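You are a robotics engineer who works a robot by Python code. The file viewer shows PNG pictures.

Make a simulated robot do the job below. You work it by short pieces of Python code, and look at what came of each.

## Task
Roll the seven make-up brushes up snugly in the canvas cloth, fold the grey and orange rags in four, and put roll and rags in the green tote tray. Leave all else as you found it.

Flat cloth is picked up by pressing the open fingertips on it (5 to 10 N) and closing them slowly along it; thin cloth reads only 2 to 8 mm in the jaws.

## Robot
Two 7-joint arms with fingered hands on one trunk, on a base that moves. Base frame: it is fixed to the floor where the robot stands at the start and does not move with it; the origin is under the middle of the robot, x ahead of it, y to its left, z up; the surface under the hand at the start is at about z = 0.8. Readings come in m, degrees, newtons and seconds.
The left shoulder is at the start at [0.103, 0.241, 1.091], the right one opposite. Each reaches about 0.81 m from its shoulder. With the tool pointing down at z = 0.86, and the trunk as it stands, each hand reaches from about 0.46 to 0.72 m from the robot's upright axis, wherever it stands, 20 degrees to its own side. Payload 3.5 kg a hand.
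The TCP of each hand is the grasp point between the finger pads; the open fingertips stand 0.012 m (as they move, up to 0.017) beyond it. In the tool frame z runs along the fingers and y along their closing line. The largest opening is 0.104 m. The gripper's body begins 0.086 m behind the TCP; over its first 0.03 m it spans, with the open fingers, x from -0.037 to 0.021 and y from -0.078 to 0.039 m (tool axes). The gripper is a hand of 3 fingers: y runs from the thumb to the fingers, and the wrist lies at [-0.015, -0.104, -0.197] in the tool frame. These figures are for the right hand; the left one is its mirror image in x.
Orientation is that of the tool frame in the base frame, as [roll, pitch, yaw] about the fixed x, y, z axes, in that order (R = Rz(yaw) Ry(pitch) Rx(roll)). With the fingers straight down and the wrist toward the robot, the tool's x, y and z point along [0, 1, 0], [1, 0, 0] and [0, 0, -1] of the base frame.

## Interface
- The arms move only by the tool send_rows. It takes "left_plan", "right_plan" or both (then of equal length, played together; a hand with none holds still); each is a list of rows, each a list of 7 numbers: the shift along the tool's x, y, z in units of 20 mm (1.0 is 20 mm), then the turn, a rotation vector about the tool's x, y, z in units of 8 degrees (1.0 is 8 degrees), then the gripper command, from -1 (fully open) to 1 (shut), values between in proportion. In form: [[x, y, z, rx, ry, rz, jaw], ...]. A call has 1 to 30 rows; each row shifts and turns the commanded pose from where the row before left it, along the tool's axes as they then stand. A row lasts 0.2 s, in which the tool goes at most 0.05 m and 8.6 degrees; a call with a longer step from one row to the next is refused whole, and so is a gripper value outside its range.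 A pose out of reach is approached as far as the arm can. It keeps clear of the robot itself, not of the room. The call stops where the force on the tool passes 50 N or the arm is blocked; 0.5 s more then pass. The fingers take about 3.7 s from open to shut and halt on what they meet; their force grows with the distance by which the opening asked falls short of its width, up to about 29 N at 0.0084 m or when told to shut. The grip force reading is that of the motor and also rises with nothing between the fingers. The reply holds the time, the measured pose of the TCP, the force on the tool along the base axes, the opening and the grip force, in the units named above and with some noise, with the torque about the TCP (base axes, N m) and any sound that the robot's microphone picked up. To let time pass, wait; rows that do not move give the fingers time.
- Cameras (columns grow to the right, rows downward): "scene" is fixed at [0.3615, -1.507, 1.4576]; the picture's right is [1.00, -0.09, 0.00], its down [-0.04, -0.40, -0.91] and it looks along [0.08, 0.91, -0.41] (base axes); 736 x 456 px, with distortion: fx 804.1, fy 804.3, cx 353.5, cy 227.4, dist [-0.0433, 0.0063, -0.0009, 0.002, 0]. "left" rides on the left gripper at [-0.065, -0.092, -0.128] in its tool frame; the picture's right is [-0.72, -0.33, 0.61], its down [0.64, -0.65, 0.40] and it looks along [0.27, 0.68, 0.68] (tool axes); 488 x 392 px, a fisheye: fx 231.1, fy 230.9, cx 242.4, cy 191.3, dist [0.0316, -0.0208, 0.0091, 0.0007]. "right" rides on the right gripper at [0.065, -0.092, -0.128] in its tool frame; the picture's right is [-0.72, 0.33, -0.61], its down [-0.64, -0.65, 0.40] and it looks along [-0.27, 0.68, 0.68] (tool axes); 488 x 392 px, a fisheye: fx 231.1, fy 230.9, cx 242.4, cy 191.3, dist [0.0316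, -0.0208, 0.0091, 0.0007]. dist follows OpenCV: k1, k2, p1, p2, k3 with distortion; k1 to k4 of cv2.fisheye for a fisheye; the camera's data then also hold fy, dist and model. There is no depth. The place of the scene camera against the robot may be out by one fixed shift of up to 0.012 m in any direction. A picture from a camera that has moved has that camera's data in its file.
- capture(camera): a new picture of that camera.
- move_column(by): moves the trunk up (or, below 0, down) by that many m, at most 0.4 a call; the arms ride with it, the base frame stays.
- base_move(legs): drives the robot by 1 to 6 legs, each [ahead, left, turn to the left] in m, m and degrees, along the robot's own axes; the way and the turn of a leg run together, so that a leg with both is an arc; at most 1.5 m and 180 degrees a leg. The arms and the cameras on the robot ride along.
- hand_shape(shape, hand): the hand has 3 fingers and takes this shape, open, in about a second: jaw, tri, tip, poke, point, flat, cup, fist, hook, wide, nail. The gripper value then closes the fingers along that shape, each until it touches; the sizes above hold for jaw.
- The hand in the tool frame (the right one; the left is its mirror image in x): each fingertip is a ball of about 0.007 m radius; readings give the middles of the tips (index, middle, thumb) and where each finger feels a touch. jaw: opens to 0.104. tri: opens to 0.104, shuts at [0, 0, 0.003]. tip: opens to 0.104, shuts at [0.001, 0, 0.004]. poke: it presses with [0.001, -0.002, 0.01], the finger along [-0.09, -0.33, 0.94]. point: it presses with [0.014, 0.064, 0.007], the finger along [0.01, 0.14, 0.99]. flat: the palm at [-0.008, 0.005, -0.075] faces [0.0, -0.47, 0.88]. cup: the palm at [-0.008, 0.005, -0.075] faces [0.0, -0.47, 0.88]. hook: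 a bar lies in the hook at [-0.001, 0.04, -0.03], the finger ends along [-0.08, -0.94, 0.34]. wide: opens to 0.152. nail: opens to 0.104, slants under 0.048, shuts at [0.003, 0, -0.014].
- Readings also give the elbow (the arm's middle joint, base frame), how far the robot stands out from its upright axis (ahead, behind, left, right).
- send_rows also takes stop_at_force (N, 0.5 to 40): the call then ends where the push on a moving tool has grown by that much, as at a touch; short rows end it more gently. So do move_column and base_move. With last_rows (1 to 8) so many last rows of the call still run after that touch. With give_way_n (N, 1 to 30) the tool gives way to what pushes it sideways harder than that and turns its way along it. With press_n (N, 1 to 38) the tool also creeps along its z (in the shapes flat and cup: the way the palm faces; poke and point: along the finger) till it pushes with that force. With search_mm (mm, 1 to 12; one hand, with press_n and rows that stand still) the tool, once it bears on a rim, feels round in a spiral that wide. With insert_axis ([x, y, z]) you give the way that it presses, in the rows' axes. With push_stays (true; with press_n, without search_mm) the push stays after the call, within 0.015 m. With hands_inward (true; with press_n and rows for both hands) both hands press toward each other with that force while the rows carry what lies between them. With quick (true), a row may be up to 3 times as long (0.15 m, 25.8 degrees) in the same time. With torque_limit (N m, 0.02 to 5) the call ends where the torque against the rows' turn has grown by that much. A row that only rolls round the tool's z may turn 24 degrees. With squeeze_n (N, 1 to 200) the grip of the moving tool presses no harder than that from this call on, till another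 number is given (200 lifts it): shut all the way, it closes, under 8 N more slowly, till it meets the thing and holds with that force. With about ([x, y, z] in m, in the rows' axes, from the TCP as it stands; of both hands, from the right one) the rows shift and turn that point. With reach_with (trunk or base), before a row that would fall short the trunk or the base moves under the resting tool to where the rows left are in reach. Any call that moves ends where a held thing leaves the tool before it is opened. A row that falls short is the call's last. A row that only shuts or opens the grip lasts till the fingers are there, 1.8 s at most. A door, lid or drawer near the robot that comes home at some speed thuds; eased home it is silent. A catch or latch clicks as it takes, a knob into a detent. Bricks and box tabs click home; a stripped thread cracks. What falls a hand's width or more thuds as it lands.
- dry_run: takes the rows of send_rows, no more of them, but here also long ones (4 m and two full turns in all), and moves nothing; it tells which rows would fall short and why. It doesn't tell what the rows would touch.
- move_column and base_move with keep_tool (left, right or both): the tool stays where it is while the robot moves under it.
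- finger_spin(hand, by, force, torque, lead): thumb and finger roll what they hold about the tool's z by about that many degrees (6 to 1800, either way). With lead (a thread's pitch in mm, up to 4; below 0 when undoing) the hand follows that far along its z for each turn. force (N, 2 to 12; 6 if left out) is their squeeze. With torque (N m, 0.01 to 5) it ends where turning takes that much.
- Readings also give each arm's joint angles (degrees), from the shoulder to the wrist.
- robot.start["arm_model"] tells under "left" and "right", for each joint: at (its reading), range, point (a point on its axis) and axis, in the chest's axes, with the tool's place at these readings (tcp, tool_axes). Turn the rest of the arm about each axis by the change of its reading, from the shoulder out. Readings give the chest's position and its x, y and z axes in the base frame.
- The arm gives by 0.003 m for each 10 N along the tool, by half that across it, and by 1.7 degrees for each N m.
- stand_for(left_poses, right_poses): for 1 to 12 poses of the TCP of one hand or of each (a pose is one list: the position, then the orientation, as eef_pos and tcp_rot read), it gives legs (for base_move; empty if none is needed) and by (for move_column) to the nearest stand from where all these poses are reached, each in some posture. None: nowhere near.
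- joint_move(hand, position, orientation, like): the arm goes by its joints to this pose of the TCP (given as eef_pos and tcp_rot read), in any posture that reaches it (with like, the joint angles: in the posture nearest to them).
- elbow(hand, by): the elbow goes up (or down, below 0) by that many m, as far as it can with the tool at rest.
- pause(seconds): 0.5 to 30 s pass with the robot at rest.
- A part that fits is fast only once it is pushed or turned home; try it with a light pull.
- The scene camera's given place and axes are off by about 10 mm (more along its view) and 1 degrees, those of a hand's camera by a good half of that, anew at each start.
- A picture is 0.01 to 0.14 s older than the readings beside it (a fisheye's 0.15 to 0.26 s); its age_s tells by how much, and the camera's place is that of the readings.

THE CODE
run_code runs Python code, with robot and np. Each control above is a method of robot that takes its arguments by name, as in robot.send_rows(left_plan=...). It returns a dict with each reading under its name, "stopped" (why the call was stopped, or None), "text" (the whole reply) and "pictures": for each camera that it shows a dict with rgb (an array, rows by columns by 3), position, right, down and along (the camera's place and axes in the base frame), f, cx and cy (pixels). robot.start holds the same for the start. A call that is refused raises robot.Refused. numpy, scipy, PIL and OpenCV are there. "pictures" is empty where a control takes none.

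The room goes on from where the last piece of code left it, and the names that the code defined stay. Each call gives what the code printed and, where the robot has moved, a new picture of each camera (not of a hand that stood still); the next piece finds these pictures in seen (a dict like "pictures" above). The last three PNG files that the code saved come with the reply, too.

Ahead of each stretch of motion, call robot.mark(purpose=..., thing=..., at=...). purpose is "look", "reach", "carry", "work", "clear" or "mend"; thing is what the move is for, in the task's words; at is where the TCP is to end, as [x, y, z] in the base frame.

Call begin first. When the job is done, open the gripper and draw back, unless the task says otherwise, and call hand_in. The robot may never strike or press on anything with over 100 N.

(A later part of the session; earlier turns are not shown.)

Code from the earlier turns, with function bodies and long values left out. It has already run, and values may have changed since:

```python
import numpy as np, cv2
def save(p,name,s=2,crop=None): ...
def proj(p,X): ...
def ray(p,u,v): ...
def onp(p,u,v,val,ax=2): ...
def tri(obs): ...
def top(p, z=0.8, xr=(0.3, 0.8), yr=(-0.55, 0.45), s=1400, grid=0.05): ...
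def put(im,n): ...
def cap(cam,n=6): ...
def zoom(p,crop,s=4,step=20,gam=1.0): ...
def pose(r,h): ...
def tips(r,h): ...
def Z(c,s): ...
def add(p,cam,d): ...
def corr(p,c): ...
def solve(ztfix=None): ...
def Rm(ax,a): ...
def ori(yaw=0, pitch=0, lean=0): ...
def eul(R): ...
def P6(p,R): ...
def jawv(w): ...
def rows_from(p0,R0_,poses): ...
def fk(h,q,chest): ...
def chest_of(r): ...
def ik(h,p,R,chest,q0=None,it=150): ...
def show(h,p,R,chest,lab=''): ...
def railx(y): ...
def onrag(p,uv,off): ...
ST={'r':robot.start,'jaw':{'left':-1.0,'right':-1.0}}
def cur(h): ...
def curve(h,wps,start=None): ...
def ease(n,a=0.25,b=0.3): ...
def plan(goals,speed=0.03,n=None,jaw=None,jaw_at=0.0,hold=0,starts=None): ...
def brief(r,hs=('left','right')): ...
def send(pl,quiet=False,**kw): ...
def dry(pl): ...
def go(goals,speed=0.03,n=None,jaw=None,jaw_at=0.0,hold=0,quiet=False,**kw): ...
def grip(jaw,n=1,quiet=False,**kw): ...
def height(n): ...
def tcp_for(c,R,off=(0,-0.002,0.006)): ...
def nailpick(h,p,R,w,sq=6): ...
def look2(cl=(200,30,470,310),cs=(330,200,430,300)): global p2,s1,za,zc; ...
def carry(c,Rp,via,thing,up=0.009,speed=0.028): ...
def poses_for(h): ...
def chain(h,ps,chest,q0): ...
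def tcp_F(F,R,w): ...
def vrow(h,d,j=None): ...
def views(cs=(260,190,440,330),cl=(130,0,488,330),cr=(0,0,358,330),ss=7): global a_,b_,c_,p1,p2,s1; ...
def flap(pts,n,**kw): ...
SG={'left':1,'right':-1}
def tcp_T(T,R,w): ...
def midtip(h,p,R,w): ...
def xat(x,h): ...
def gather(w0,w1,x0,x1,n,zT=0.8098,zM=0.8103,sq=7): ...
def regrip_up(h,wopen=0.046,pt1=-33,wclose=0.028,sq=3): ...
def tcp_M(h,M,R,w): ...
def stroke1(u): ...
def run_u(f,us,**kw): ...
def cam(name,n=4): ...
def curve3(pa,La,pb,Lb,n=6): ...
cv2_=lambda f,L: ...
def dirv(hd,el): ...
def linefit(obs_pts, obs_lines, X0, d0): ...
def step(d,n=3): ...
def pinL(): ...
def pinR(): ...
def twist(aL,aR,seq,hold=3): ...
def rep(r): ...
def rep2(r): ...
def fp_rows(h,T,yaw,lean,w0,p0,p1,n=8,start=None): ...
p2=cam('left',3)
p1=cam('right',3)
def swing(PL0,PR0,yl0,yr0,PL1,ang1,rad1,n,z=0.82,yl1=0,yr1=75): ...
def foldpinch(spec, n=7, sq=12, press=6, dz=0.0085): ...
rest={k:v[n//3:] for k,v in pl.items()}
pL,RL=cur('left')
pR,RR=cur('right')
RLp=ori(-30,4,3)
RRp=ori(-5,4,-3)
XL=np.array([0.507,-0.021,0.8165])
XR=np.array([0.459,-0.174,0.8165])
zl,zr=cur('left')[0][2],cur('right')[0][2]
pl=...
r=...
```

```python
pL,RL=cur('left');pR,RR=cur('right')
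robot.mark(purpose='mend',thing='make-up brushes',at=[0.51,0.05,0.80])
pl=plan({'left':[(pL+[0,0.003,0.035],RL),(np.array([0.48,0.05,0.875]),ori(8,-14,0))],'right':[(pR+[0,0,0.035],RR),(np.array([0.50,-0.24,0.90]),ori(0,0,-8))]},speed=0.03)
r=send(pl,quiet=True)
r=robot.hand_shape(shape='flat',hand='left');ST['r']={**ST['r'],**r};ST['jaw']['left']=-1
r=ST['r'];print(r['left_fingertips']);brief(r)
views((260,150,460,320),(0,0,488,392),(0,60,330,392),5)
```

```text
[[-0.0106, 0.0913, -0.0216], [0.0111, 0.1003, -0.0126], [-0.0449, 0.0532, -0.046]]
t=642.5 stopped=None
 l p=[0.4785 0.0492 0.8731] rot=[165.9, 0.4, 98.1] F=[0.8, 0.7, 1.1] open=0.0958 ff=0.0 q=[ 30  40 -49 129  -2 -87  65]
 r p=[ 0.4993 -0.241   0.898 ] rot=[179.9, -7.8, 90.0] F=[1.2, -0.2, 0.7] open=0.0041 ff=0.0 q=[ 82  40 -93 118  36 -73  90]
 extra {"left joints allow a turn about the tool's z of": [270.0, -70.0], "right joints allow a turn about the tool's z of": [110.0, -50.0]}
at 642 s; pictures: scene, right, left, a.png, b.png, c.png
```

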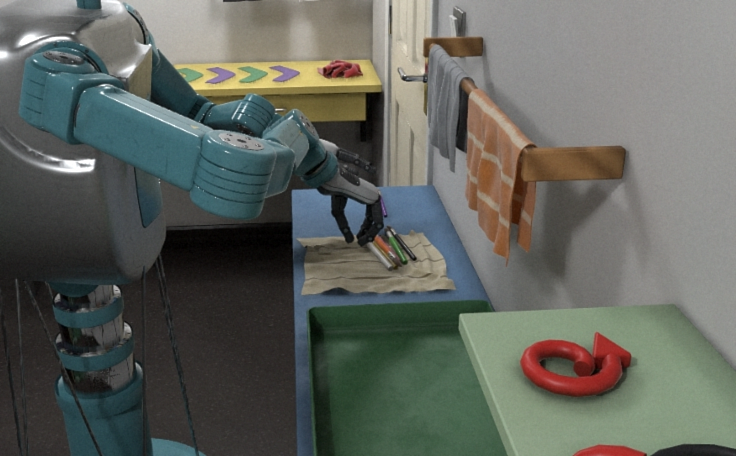

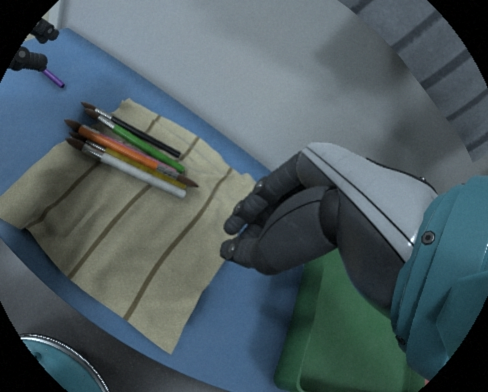

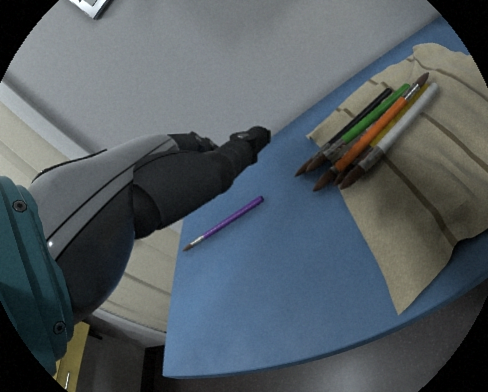

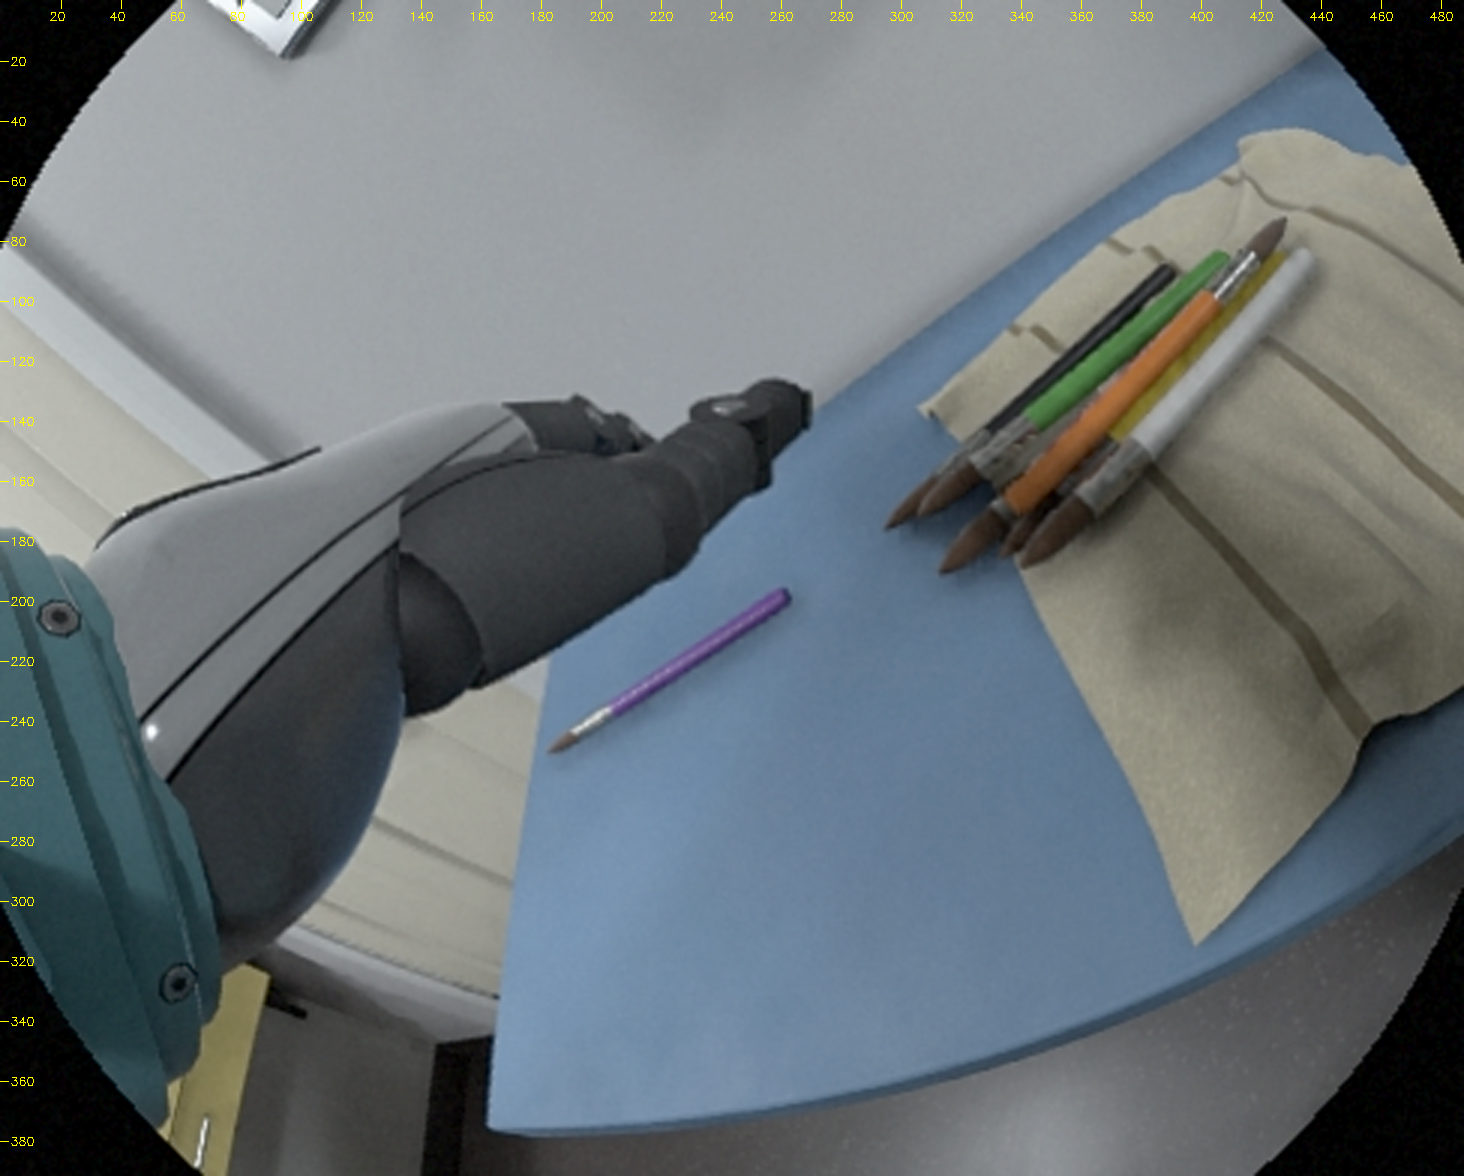

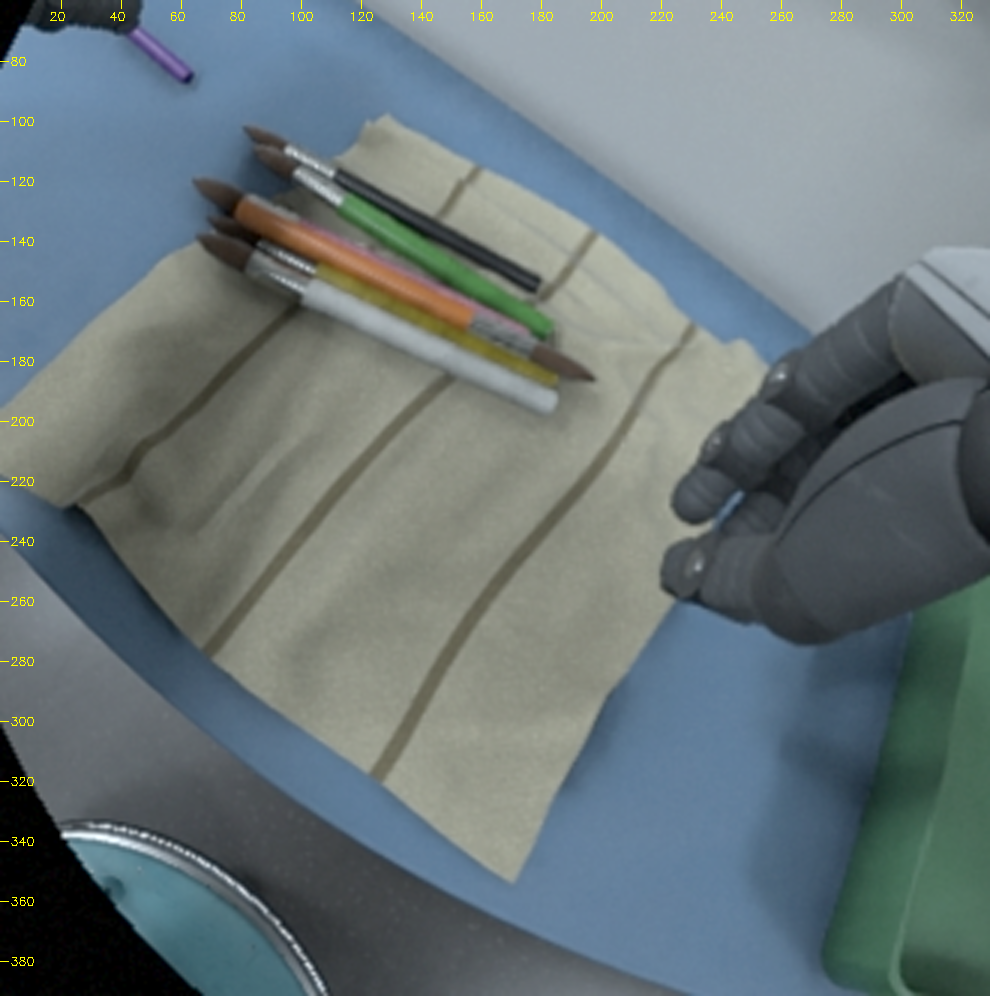

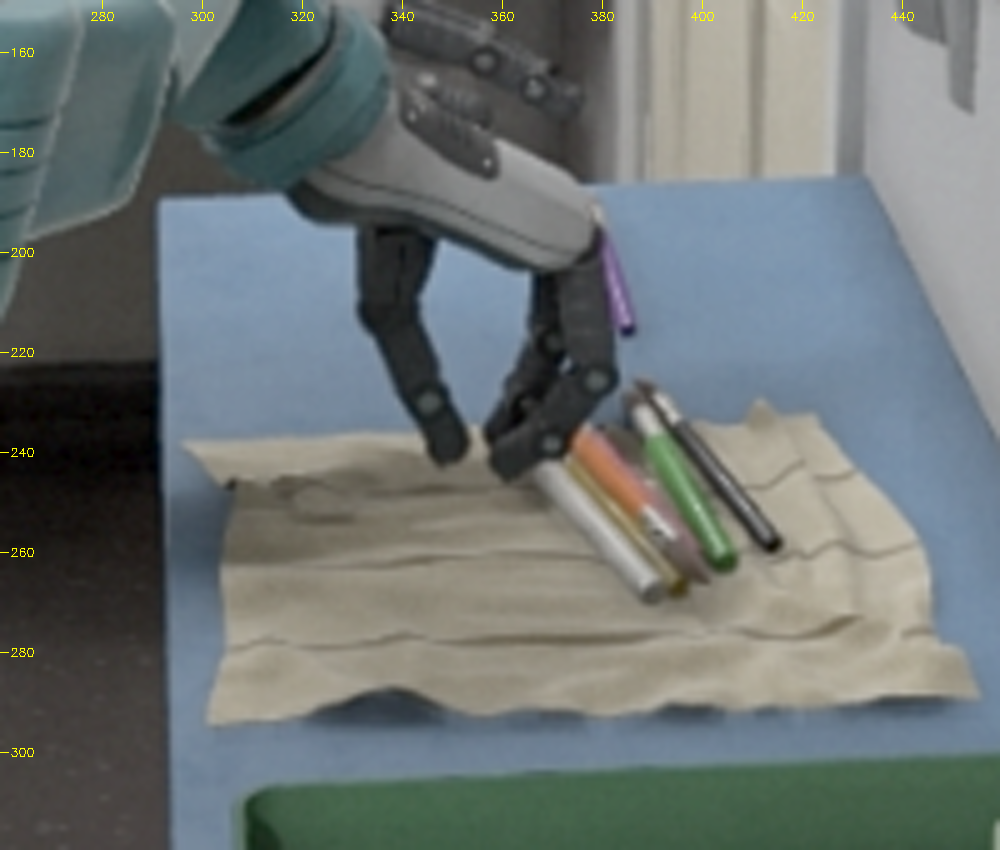

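```python
r=robot.hand_shape(shape='nail',hand='left');ST['r']={**ST['r'],**r};ST['jaw']['left']=-1
Rk=ori(8,20,0);w=0.07
F=lambda x,y,z:(tcp_F([x,y,z],Rk,w),Rk)
robot.mark(purpose='mend',thing='make-up brushes',at=[float(a) for a in F(0.565,-0.12,0.811)[0]])
pl=plan({'right':[F(0.62,-0.14,0.87),F(0.634,-0.106,0.84),F(0.634,-0.106,0.8155)],'left':[(np.array([0.50,0.075,0.87]),ori(10,0,10))]},speed=0.025,jaw={'right':jawv(w),'left':1.0},hold=3)
print(dry(pl).split('\n')[0])
r=send(pl,squeeze_n=6);print(tips(r,'right'))
if not r['stopped']:
    r=go({'right':[F(0.618,-0.108,0.8115),F(0.568,-0.115,0.811)]},speed=0.006,stop_at_force=5)
views((280,190,460,320),(200,20,488,300),(60,60,360,392),6)
put(np.hstack([top(p2,0.808,(0.38,0.70),(-0.30,0.08),2000),top(p1,0.808,(0.38,0.70),(-0.30,0.08),2000)]),'a.png')
```

```text
14 rows: every row is in reach
left fingertips at the last pose, as now bent (base frame): [[0.561, 0.086, 0.868], [0.495, 0.091, 0.911], [0.451, 0.057, 0.867]]
right fingertips at the last pose, as now bent (base frame): [[0.602, -0.104, 0.826], [0.604, -0.121, 0.826], [0.585, -0.112, 0.834]]
every row is in reach
t=646.7 stopped=None
 r p=[ 0.5957 -0.1111  0.833 ] rot=[-159.7, -0.1, 98.0] F=[1.7, -0.8, -0.5] open=0.0699 ff=0.0 q=[ 82  -9 -90  35  68 -66  41]
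 l p=[0.5    0.0757 0.8691] rot=[-179.7, 9.9, 100.2] F=[0.4, 0.6, 0.5] open=0.0063 ff=0.0 q=[ 33  44 -38 120  25 -80  61]
 extra {'left_mean force': [0.43, 0.52, 0.52], 'right_mean force': [1.79, -0.67, -0.22], "left joints allow a turn about the tool's z of": [220.0, -110.0], "right joints allow a turn about the tool's z of": [20.0, -30.0]}
[[ 0.6329 -0.1002  0.8141]
 [ 0.6344 -0.117   0.8147]
 [ 0.5549 -0.1176  0.8455]]
t=650.3 stopped=None
 r p=[ 0.5306 -0.1202  0.8288] rot=[-160.3, 0.0, 98.0] F=[2.3, -0.2, -1.0] open=0.0703 ff=0.0 q=[ 82   5 -95  69  62 -70  63]
 extra {'right_touch': [[0.0066, 0.038, 0.0092], None, None], "right joints allow a turn about the tool's z of": [50.0, -70.0]}
at 651 s; pictures: scene, right, left, b.png, c.png, a.png
```

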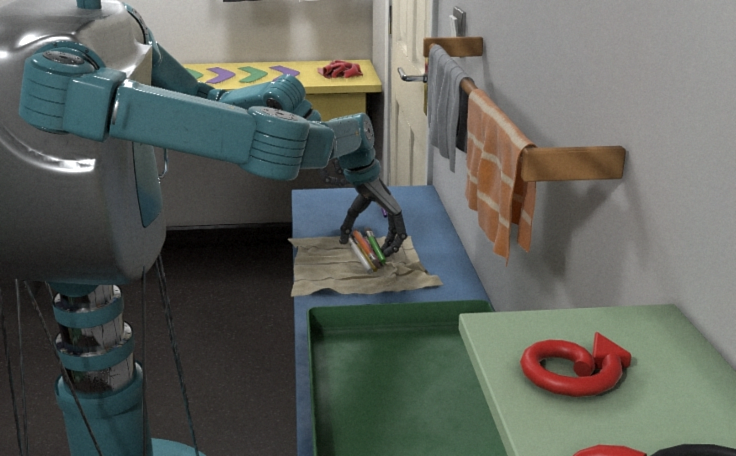

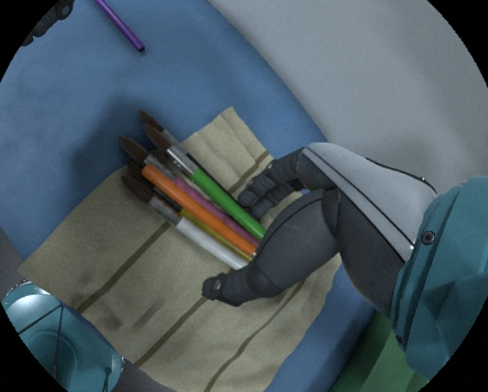

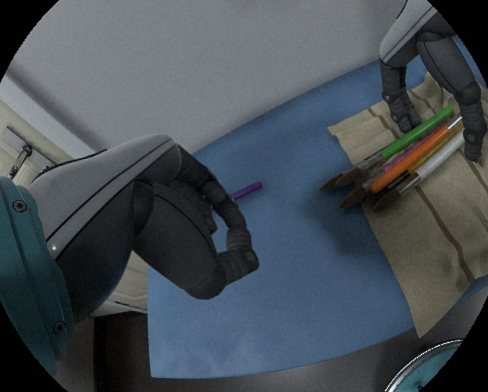

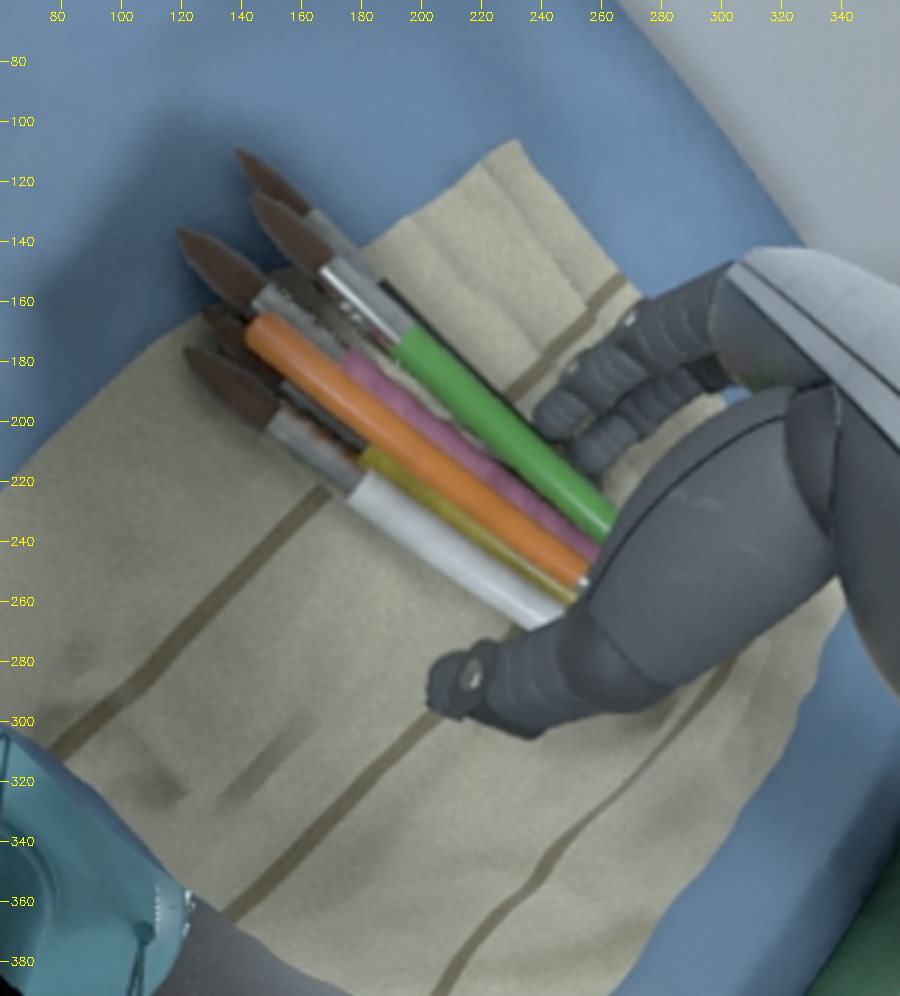

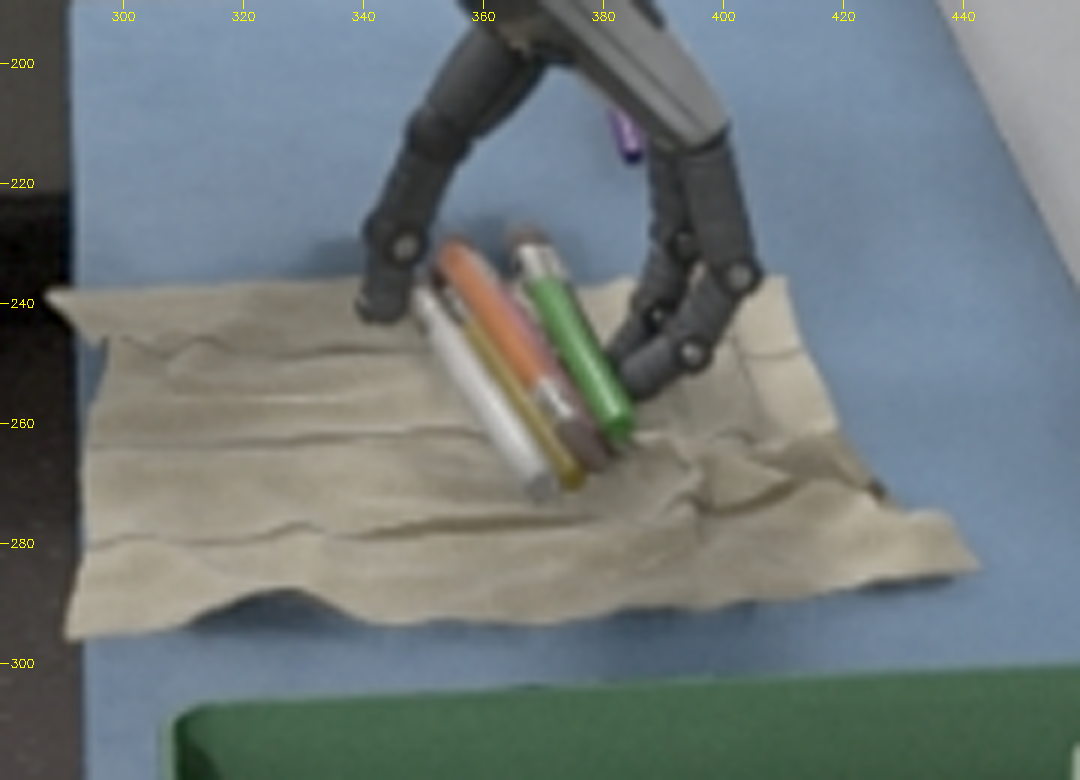

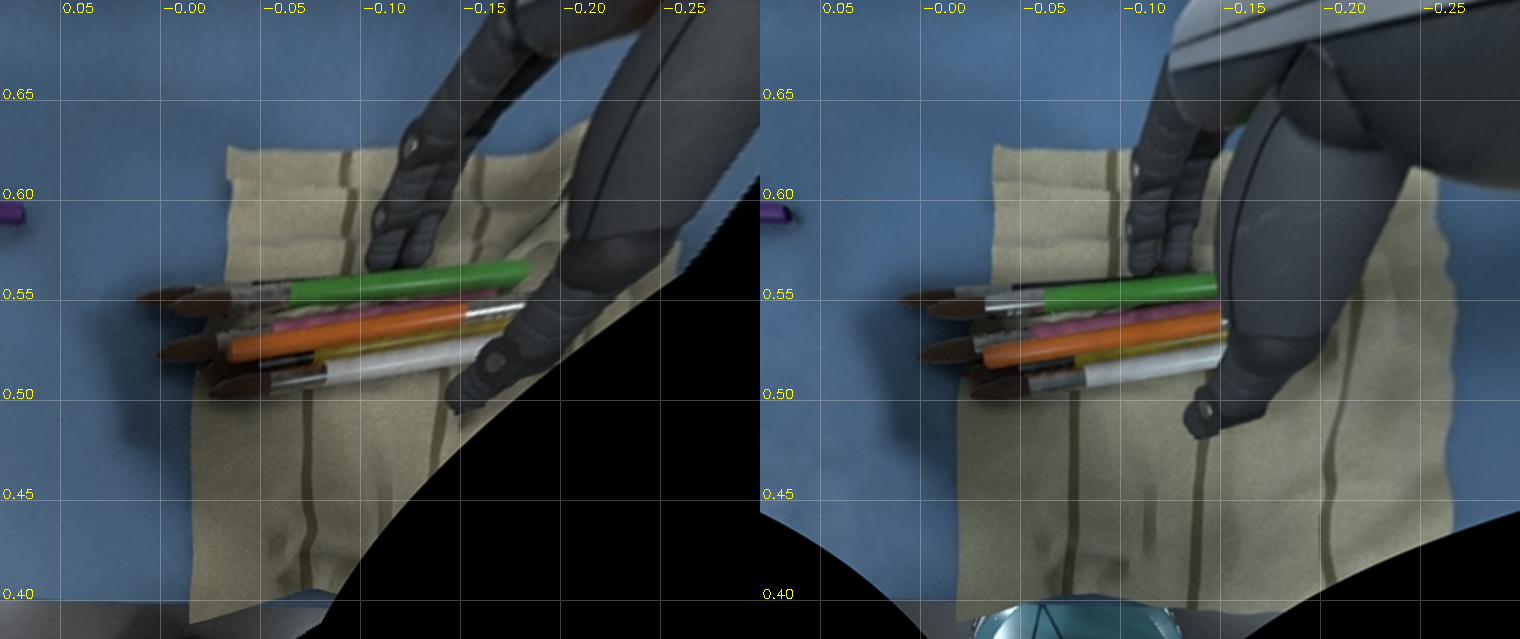

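```python
w=0.08;Rk=ori(4,-0.5,-18)
F=lambda x,y,z:(tcp_F([x,y,z],Rk,w),Rk)
Rn=ori(6,0,14)
N=lambda x,y,z:(np.array([x+0.003,y,z]),Rn)
robot.mark(purpose='mend',thing='make-up brushes',at=[0.538,-0.057,0.802])
pl=plan({'right':[F(0.578,-0.122,0.822),F(0.579,-0.125,0.816)],'left':[N(0.524,0.045,0.83),N(0.527,0.036,0.8025)]},speed=0.015,jaw={'right':jawv(w)},hold=1)
print(dry(pl).split('\n')[0])
r=send(pl,quiet=True);print(tips(r,'right'),tips(r,'left'))
r=send({'right_plan':[vrow('right',[0,0,-0.0015])]*6},stop_at_force=5);print(tips(r,'right'))
pl=plan({'left':[N(0.530,0.0,0.8025),N(0.533,-0.025,0.8028)]},speed=0.008)
r=send(pl,stop_at_force=4)
views((300,200,440,300),(200,60,488,330),(60,100,330,392),8)
put(np.hstack([top(p2,0.808,(0.42,0.66),(-0.28,0.05),2200),top(p1,0.808,(0.42,0.66),(-0.28,0.05),2200)]),'a.png')
```

```text
13 rows: every row is in reach
left fingertips at the last pose, as now bent (base frame): [[0.534, 0.036, 0.817], [0.524, 0.057, 0.852], [0.522, 0.037, 0.818]]
right fingertips at the last pose, as now bent (base frame): [[0.573, -0.12, 0.817], [0.574, -0.136, 0.812], [0.489, -0.133, 0.816]]
every row is in reach
[[ 0.5773 -0.1191  0.8168]
 [ 0.5785 -0.1361  0.8121]
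 [ 0.483  -0.1323  0.8162]] [[0.5346 0.0361 0.8171]
 [0.5236 0.0569 0.853 ]
 [0.5226 0.0367 0.8173]]
t=655.4 stopped=stopped in row 6 (right hand): the force on the tool changed by as much as was asked; the commanded pose now lies on the row's line, as far along as the tool got
 r p=[ 0.532  -0.1299  0.8156] rot=[179.4, -17.8, 94.3] F=[0.3, 0.6, 3.4] open=0.0799 ff=0.0 q=[ 72  22 -95  93  28 -54  93]
 extra {'right_touch': [None, [-0.0142, 0.0484, 0.0119], None], "right joints allow a turn about the tool's z of": [110.0, -110.0], 'stopped in row 6 (right hand)': "the force on the tool changed by as much as was asked; the commanded pose now lies on the row's line, as far along as the tool got"}
[[ 0.5781 -0.119   0.8138]
 [ 0.5793 -0.136   0.809 ]
 [ 0.4838 -0.1322  0.8129]]
t=658.4 stopped=None
 l p=[ 0.5362 -0.0246  0.8028] rot=[180.0, 13.9, 96.1] F=[0.2, 0.9, 0.6] open=0.0000 ff=2.8 q=[ 36  26 -46 101  15 -69  60]
 extra {'right_touch': [None, [-0.0162, 0.048, 0.0124], None], "left joints allow a turn about the tool's z of": [140.0, -140.0]}
at 659 s; pictures: scene, right, left, b.png, c.png, a.png
```

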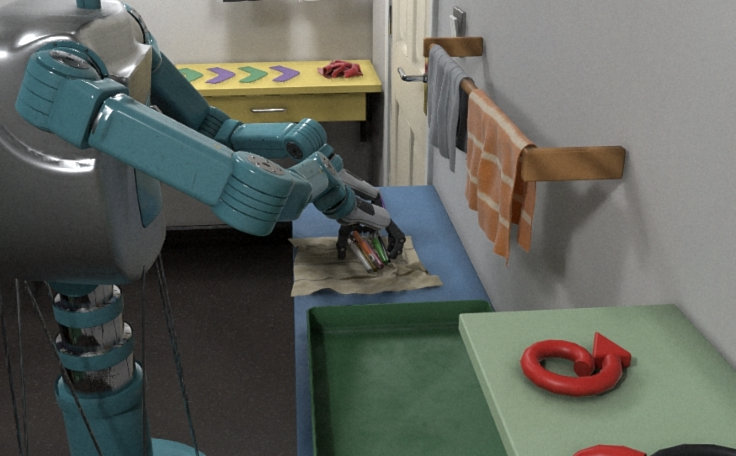

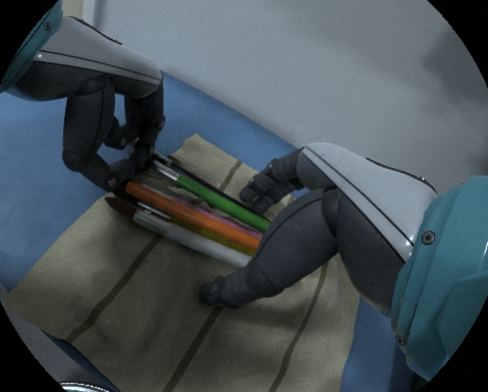

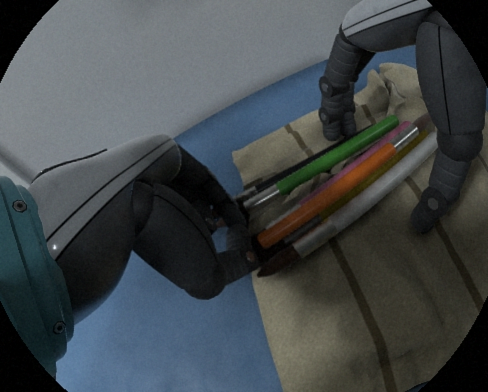

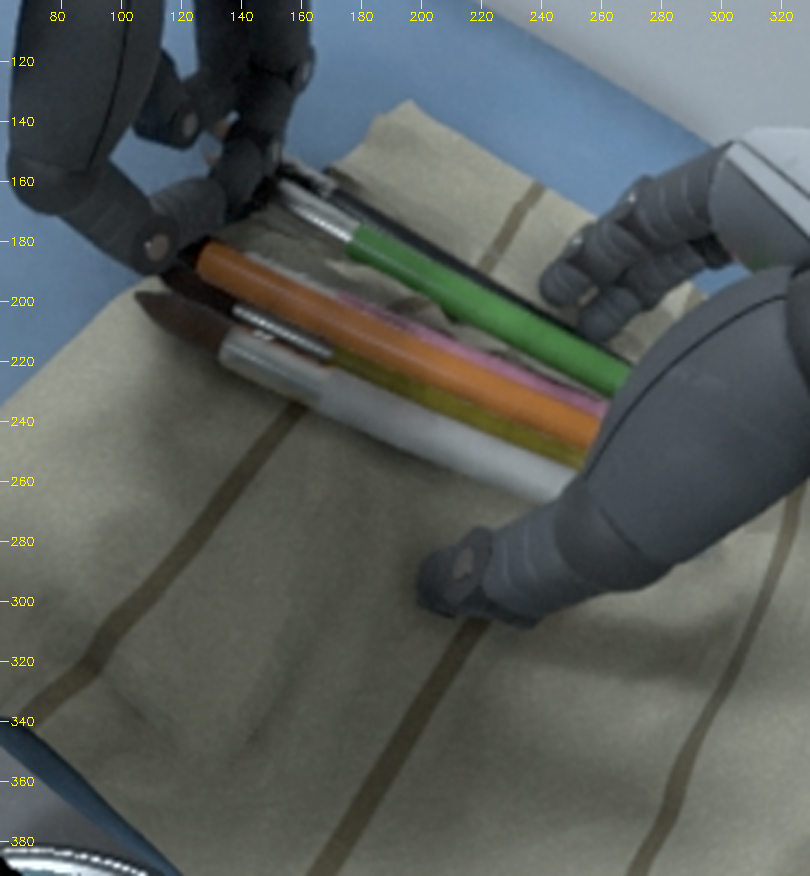

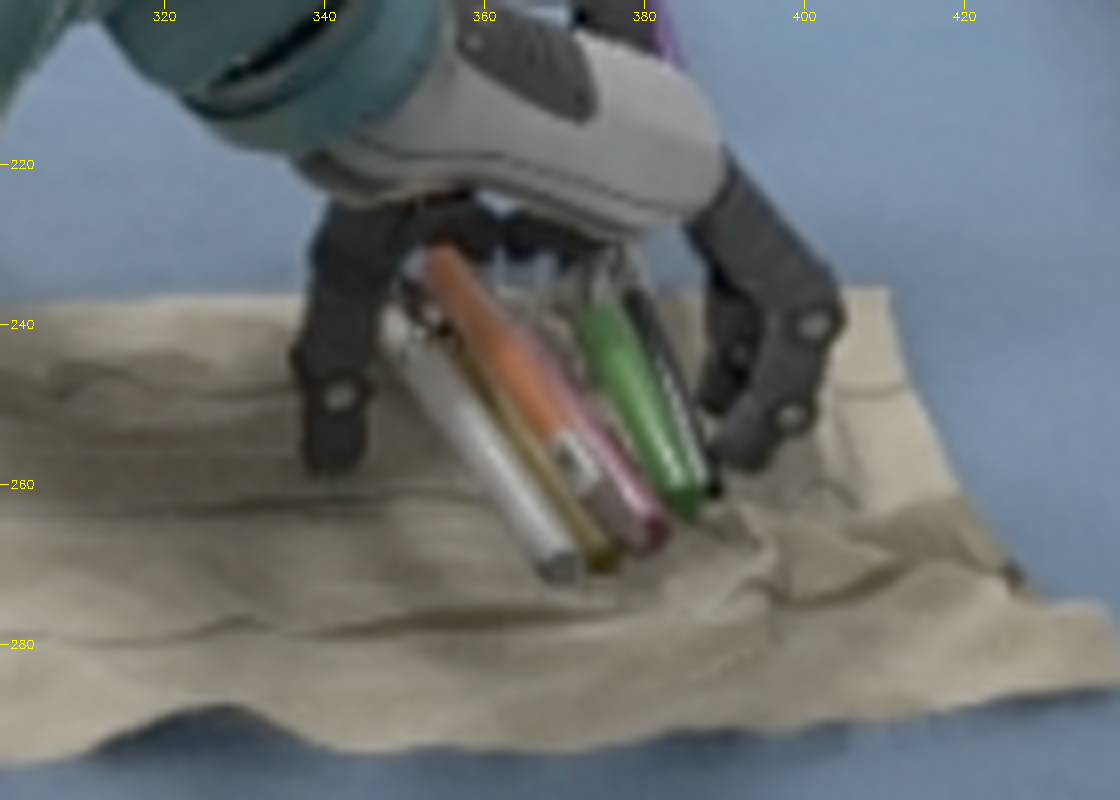

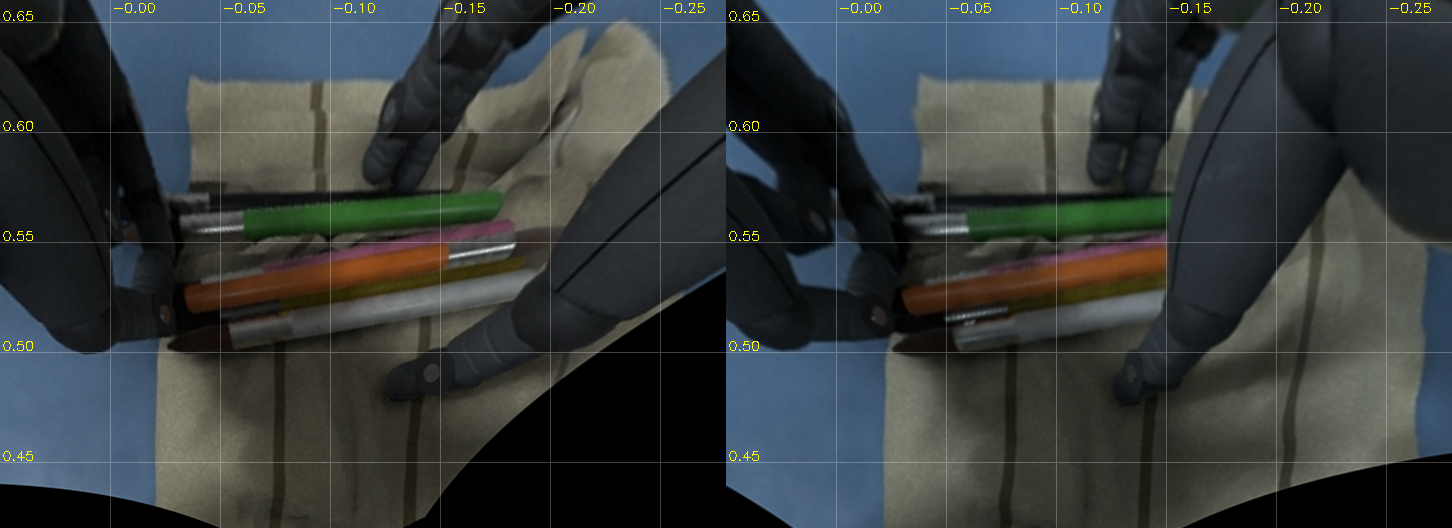

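```python
pl=plan({'left':[N(0.524,-0.008,0.802),N(0.514,-0.008,0.8005)]},speed=0.01)
r=send(pl,quiet=True)
pl=plan({'left':[N(0.516,-0.03,0.8005),N(0.521,-0.054,0.8005)]},speed=0.007)
r=send(pl,stop_at_force=4);print(tips(r,'left'))
views((300,200,440,300),(200,60,488,330),(60,100,330,392),8)
put(np.hstack([top(p2,0.808,(0.42,0.66),(-0.28,0.05),2200),top(p1,0.808,(0.42,0.66),(-0.28,0.05),2200)]),'a.png')
```

```text
t=662.5 stopped=None
 l p=[ 0.524  -0.0535  0.8011] rot=[-179.9, 14.2, 95.8] F=[0.4, 1.4, 2.1] open=0.0000 ff=6.2 q=[ 35  23 -48 102  12 -71  62]
 extra {'right_touch': [None, [-0.0152, 0.0469, 0.0127], None], "left joints allow a turn about the tool's z of": [150.0, -90.0]}
[[ 0.5267 -0.0539  0.8166]
 [ 0.5187 -0.0318  0.8528]
 [ 0.5164 -0.0524  0.817 ]]
at 663 s; pictures: scene, left, b.png, c.png, a.png
```

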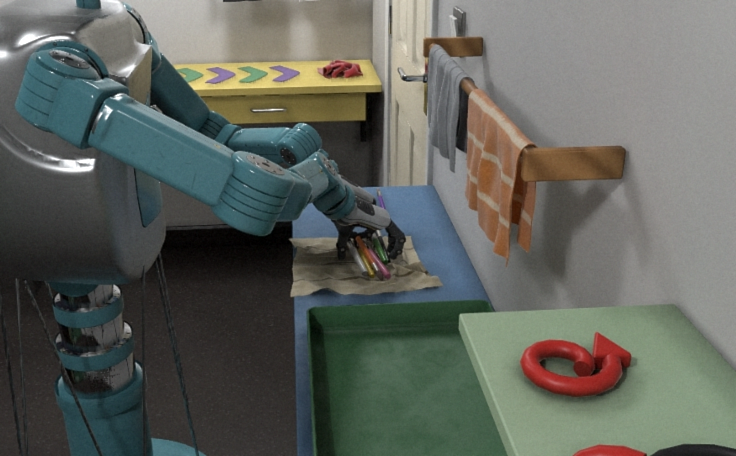

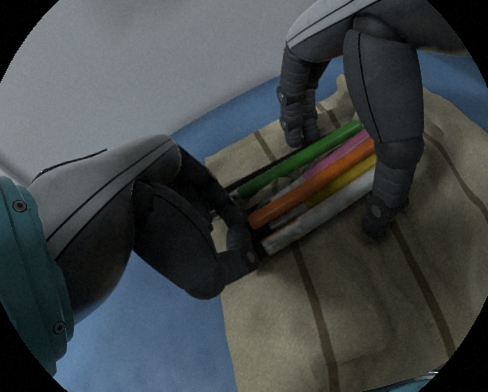

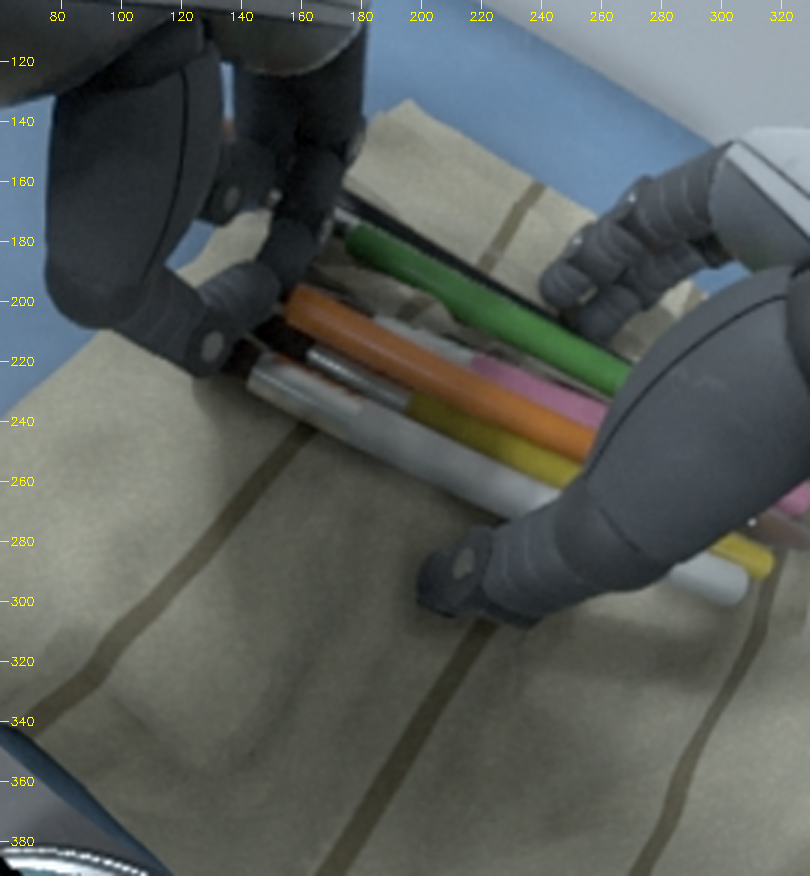

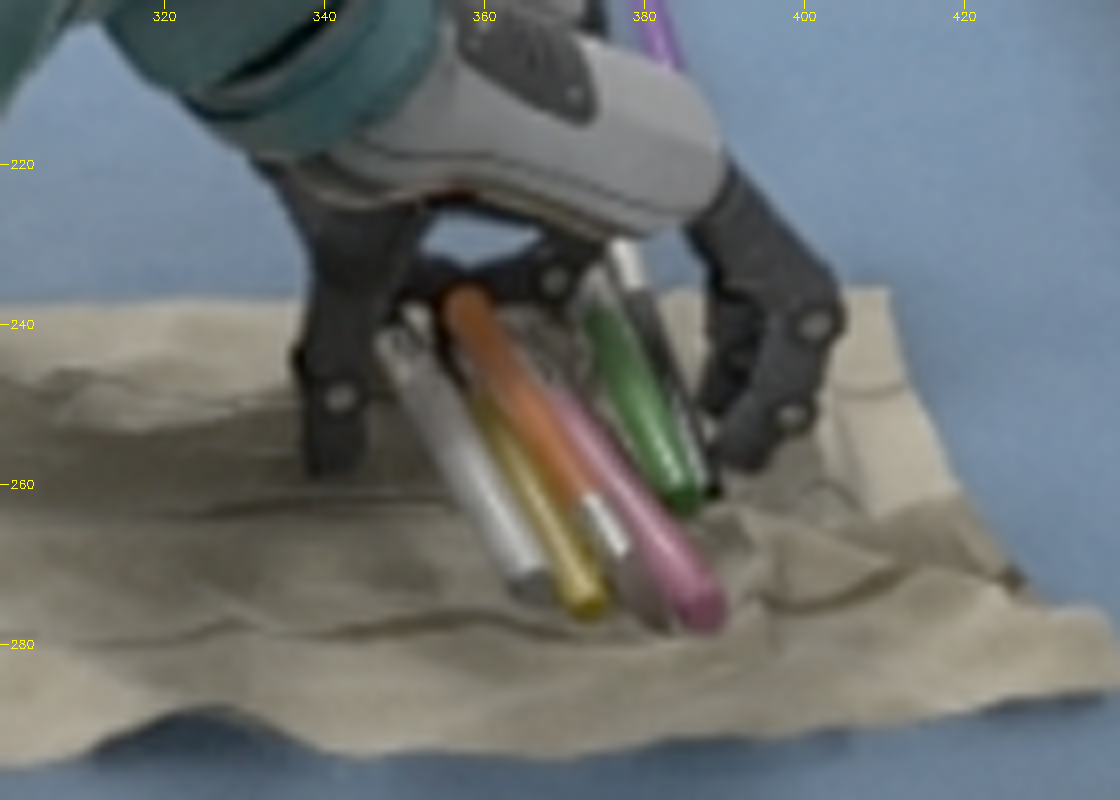

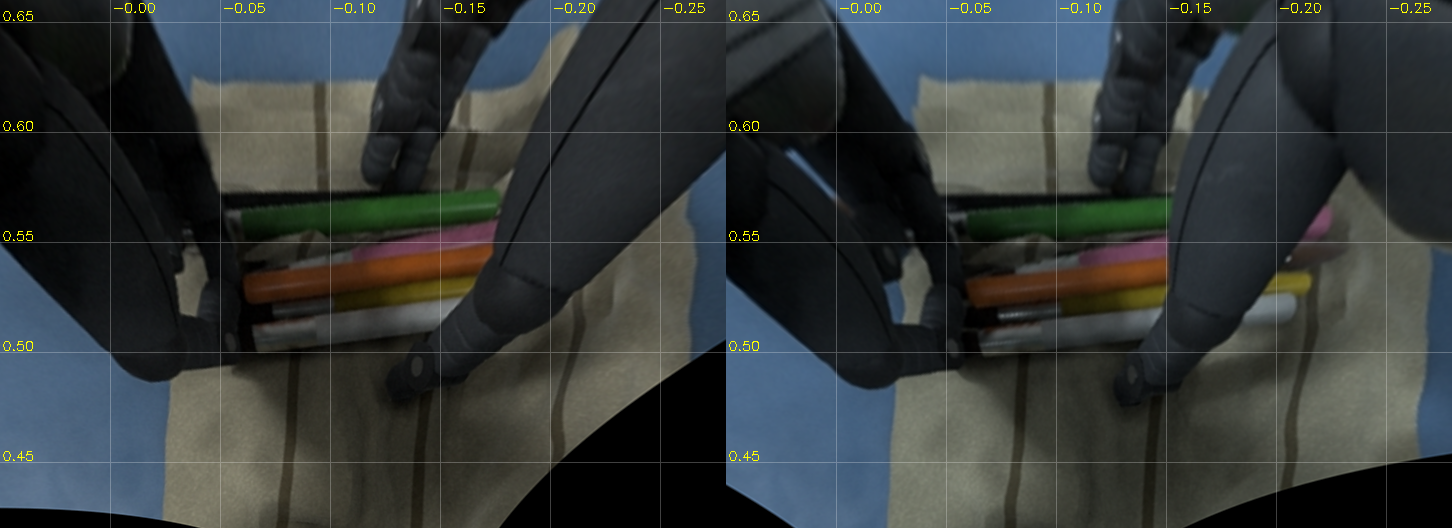

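```python
Rn=ori(3,0,14)
r=go({'left':[N(0.519,-0.04,0.812),N(0.505,-0.018,0.812),N(0.502,-0.014,0.7992)]},speed=0.012,quiet=True)
r=go({'left':[N(0.504,-0.056,0.7992)]},speed=0.007,stop_at_force=4)
if not r['stopped']:
    Rn=ori(0,0,14)
    r=go({'left':[N(0.506,-0.04,0.812),N(0.53,0.015,0.822),N(0.559,0.036,0.815),N(0.56,0.036,0.7988)]},speed=0.02,quiet=True)
views((300,200,440,300),(200,60,488,330),(20,60,330,392),8)
put(np.hstack([top(p2,0.808,(0.42,0.66),(-0.28,0.05),2200),top(p1,0.808,(0.42,0.66),(-0.28,0.05),2200)]),'a.png')
```

```text
t=667.9 stopped=None
 l p=[ 0.507  -0.0558  0.7995] rot=[-180.0, 14.1, 92.9] F=[0.5, 1.2, 0.9] open=0.0000 ff=3.9 q=[ 33  24 -48 105  12 -71  60]
 extra {'right_touch': [None, [-0.0151, 0.0467, 0.0124], None], "left joints allow a turn about the tool's z of": [200.0, -40.0]}
at 670 s; pictures: scene, left, b.png, c.png, a.png
```

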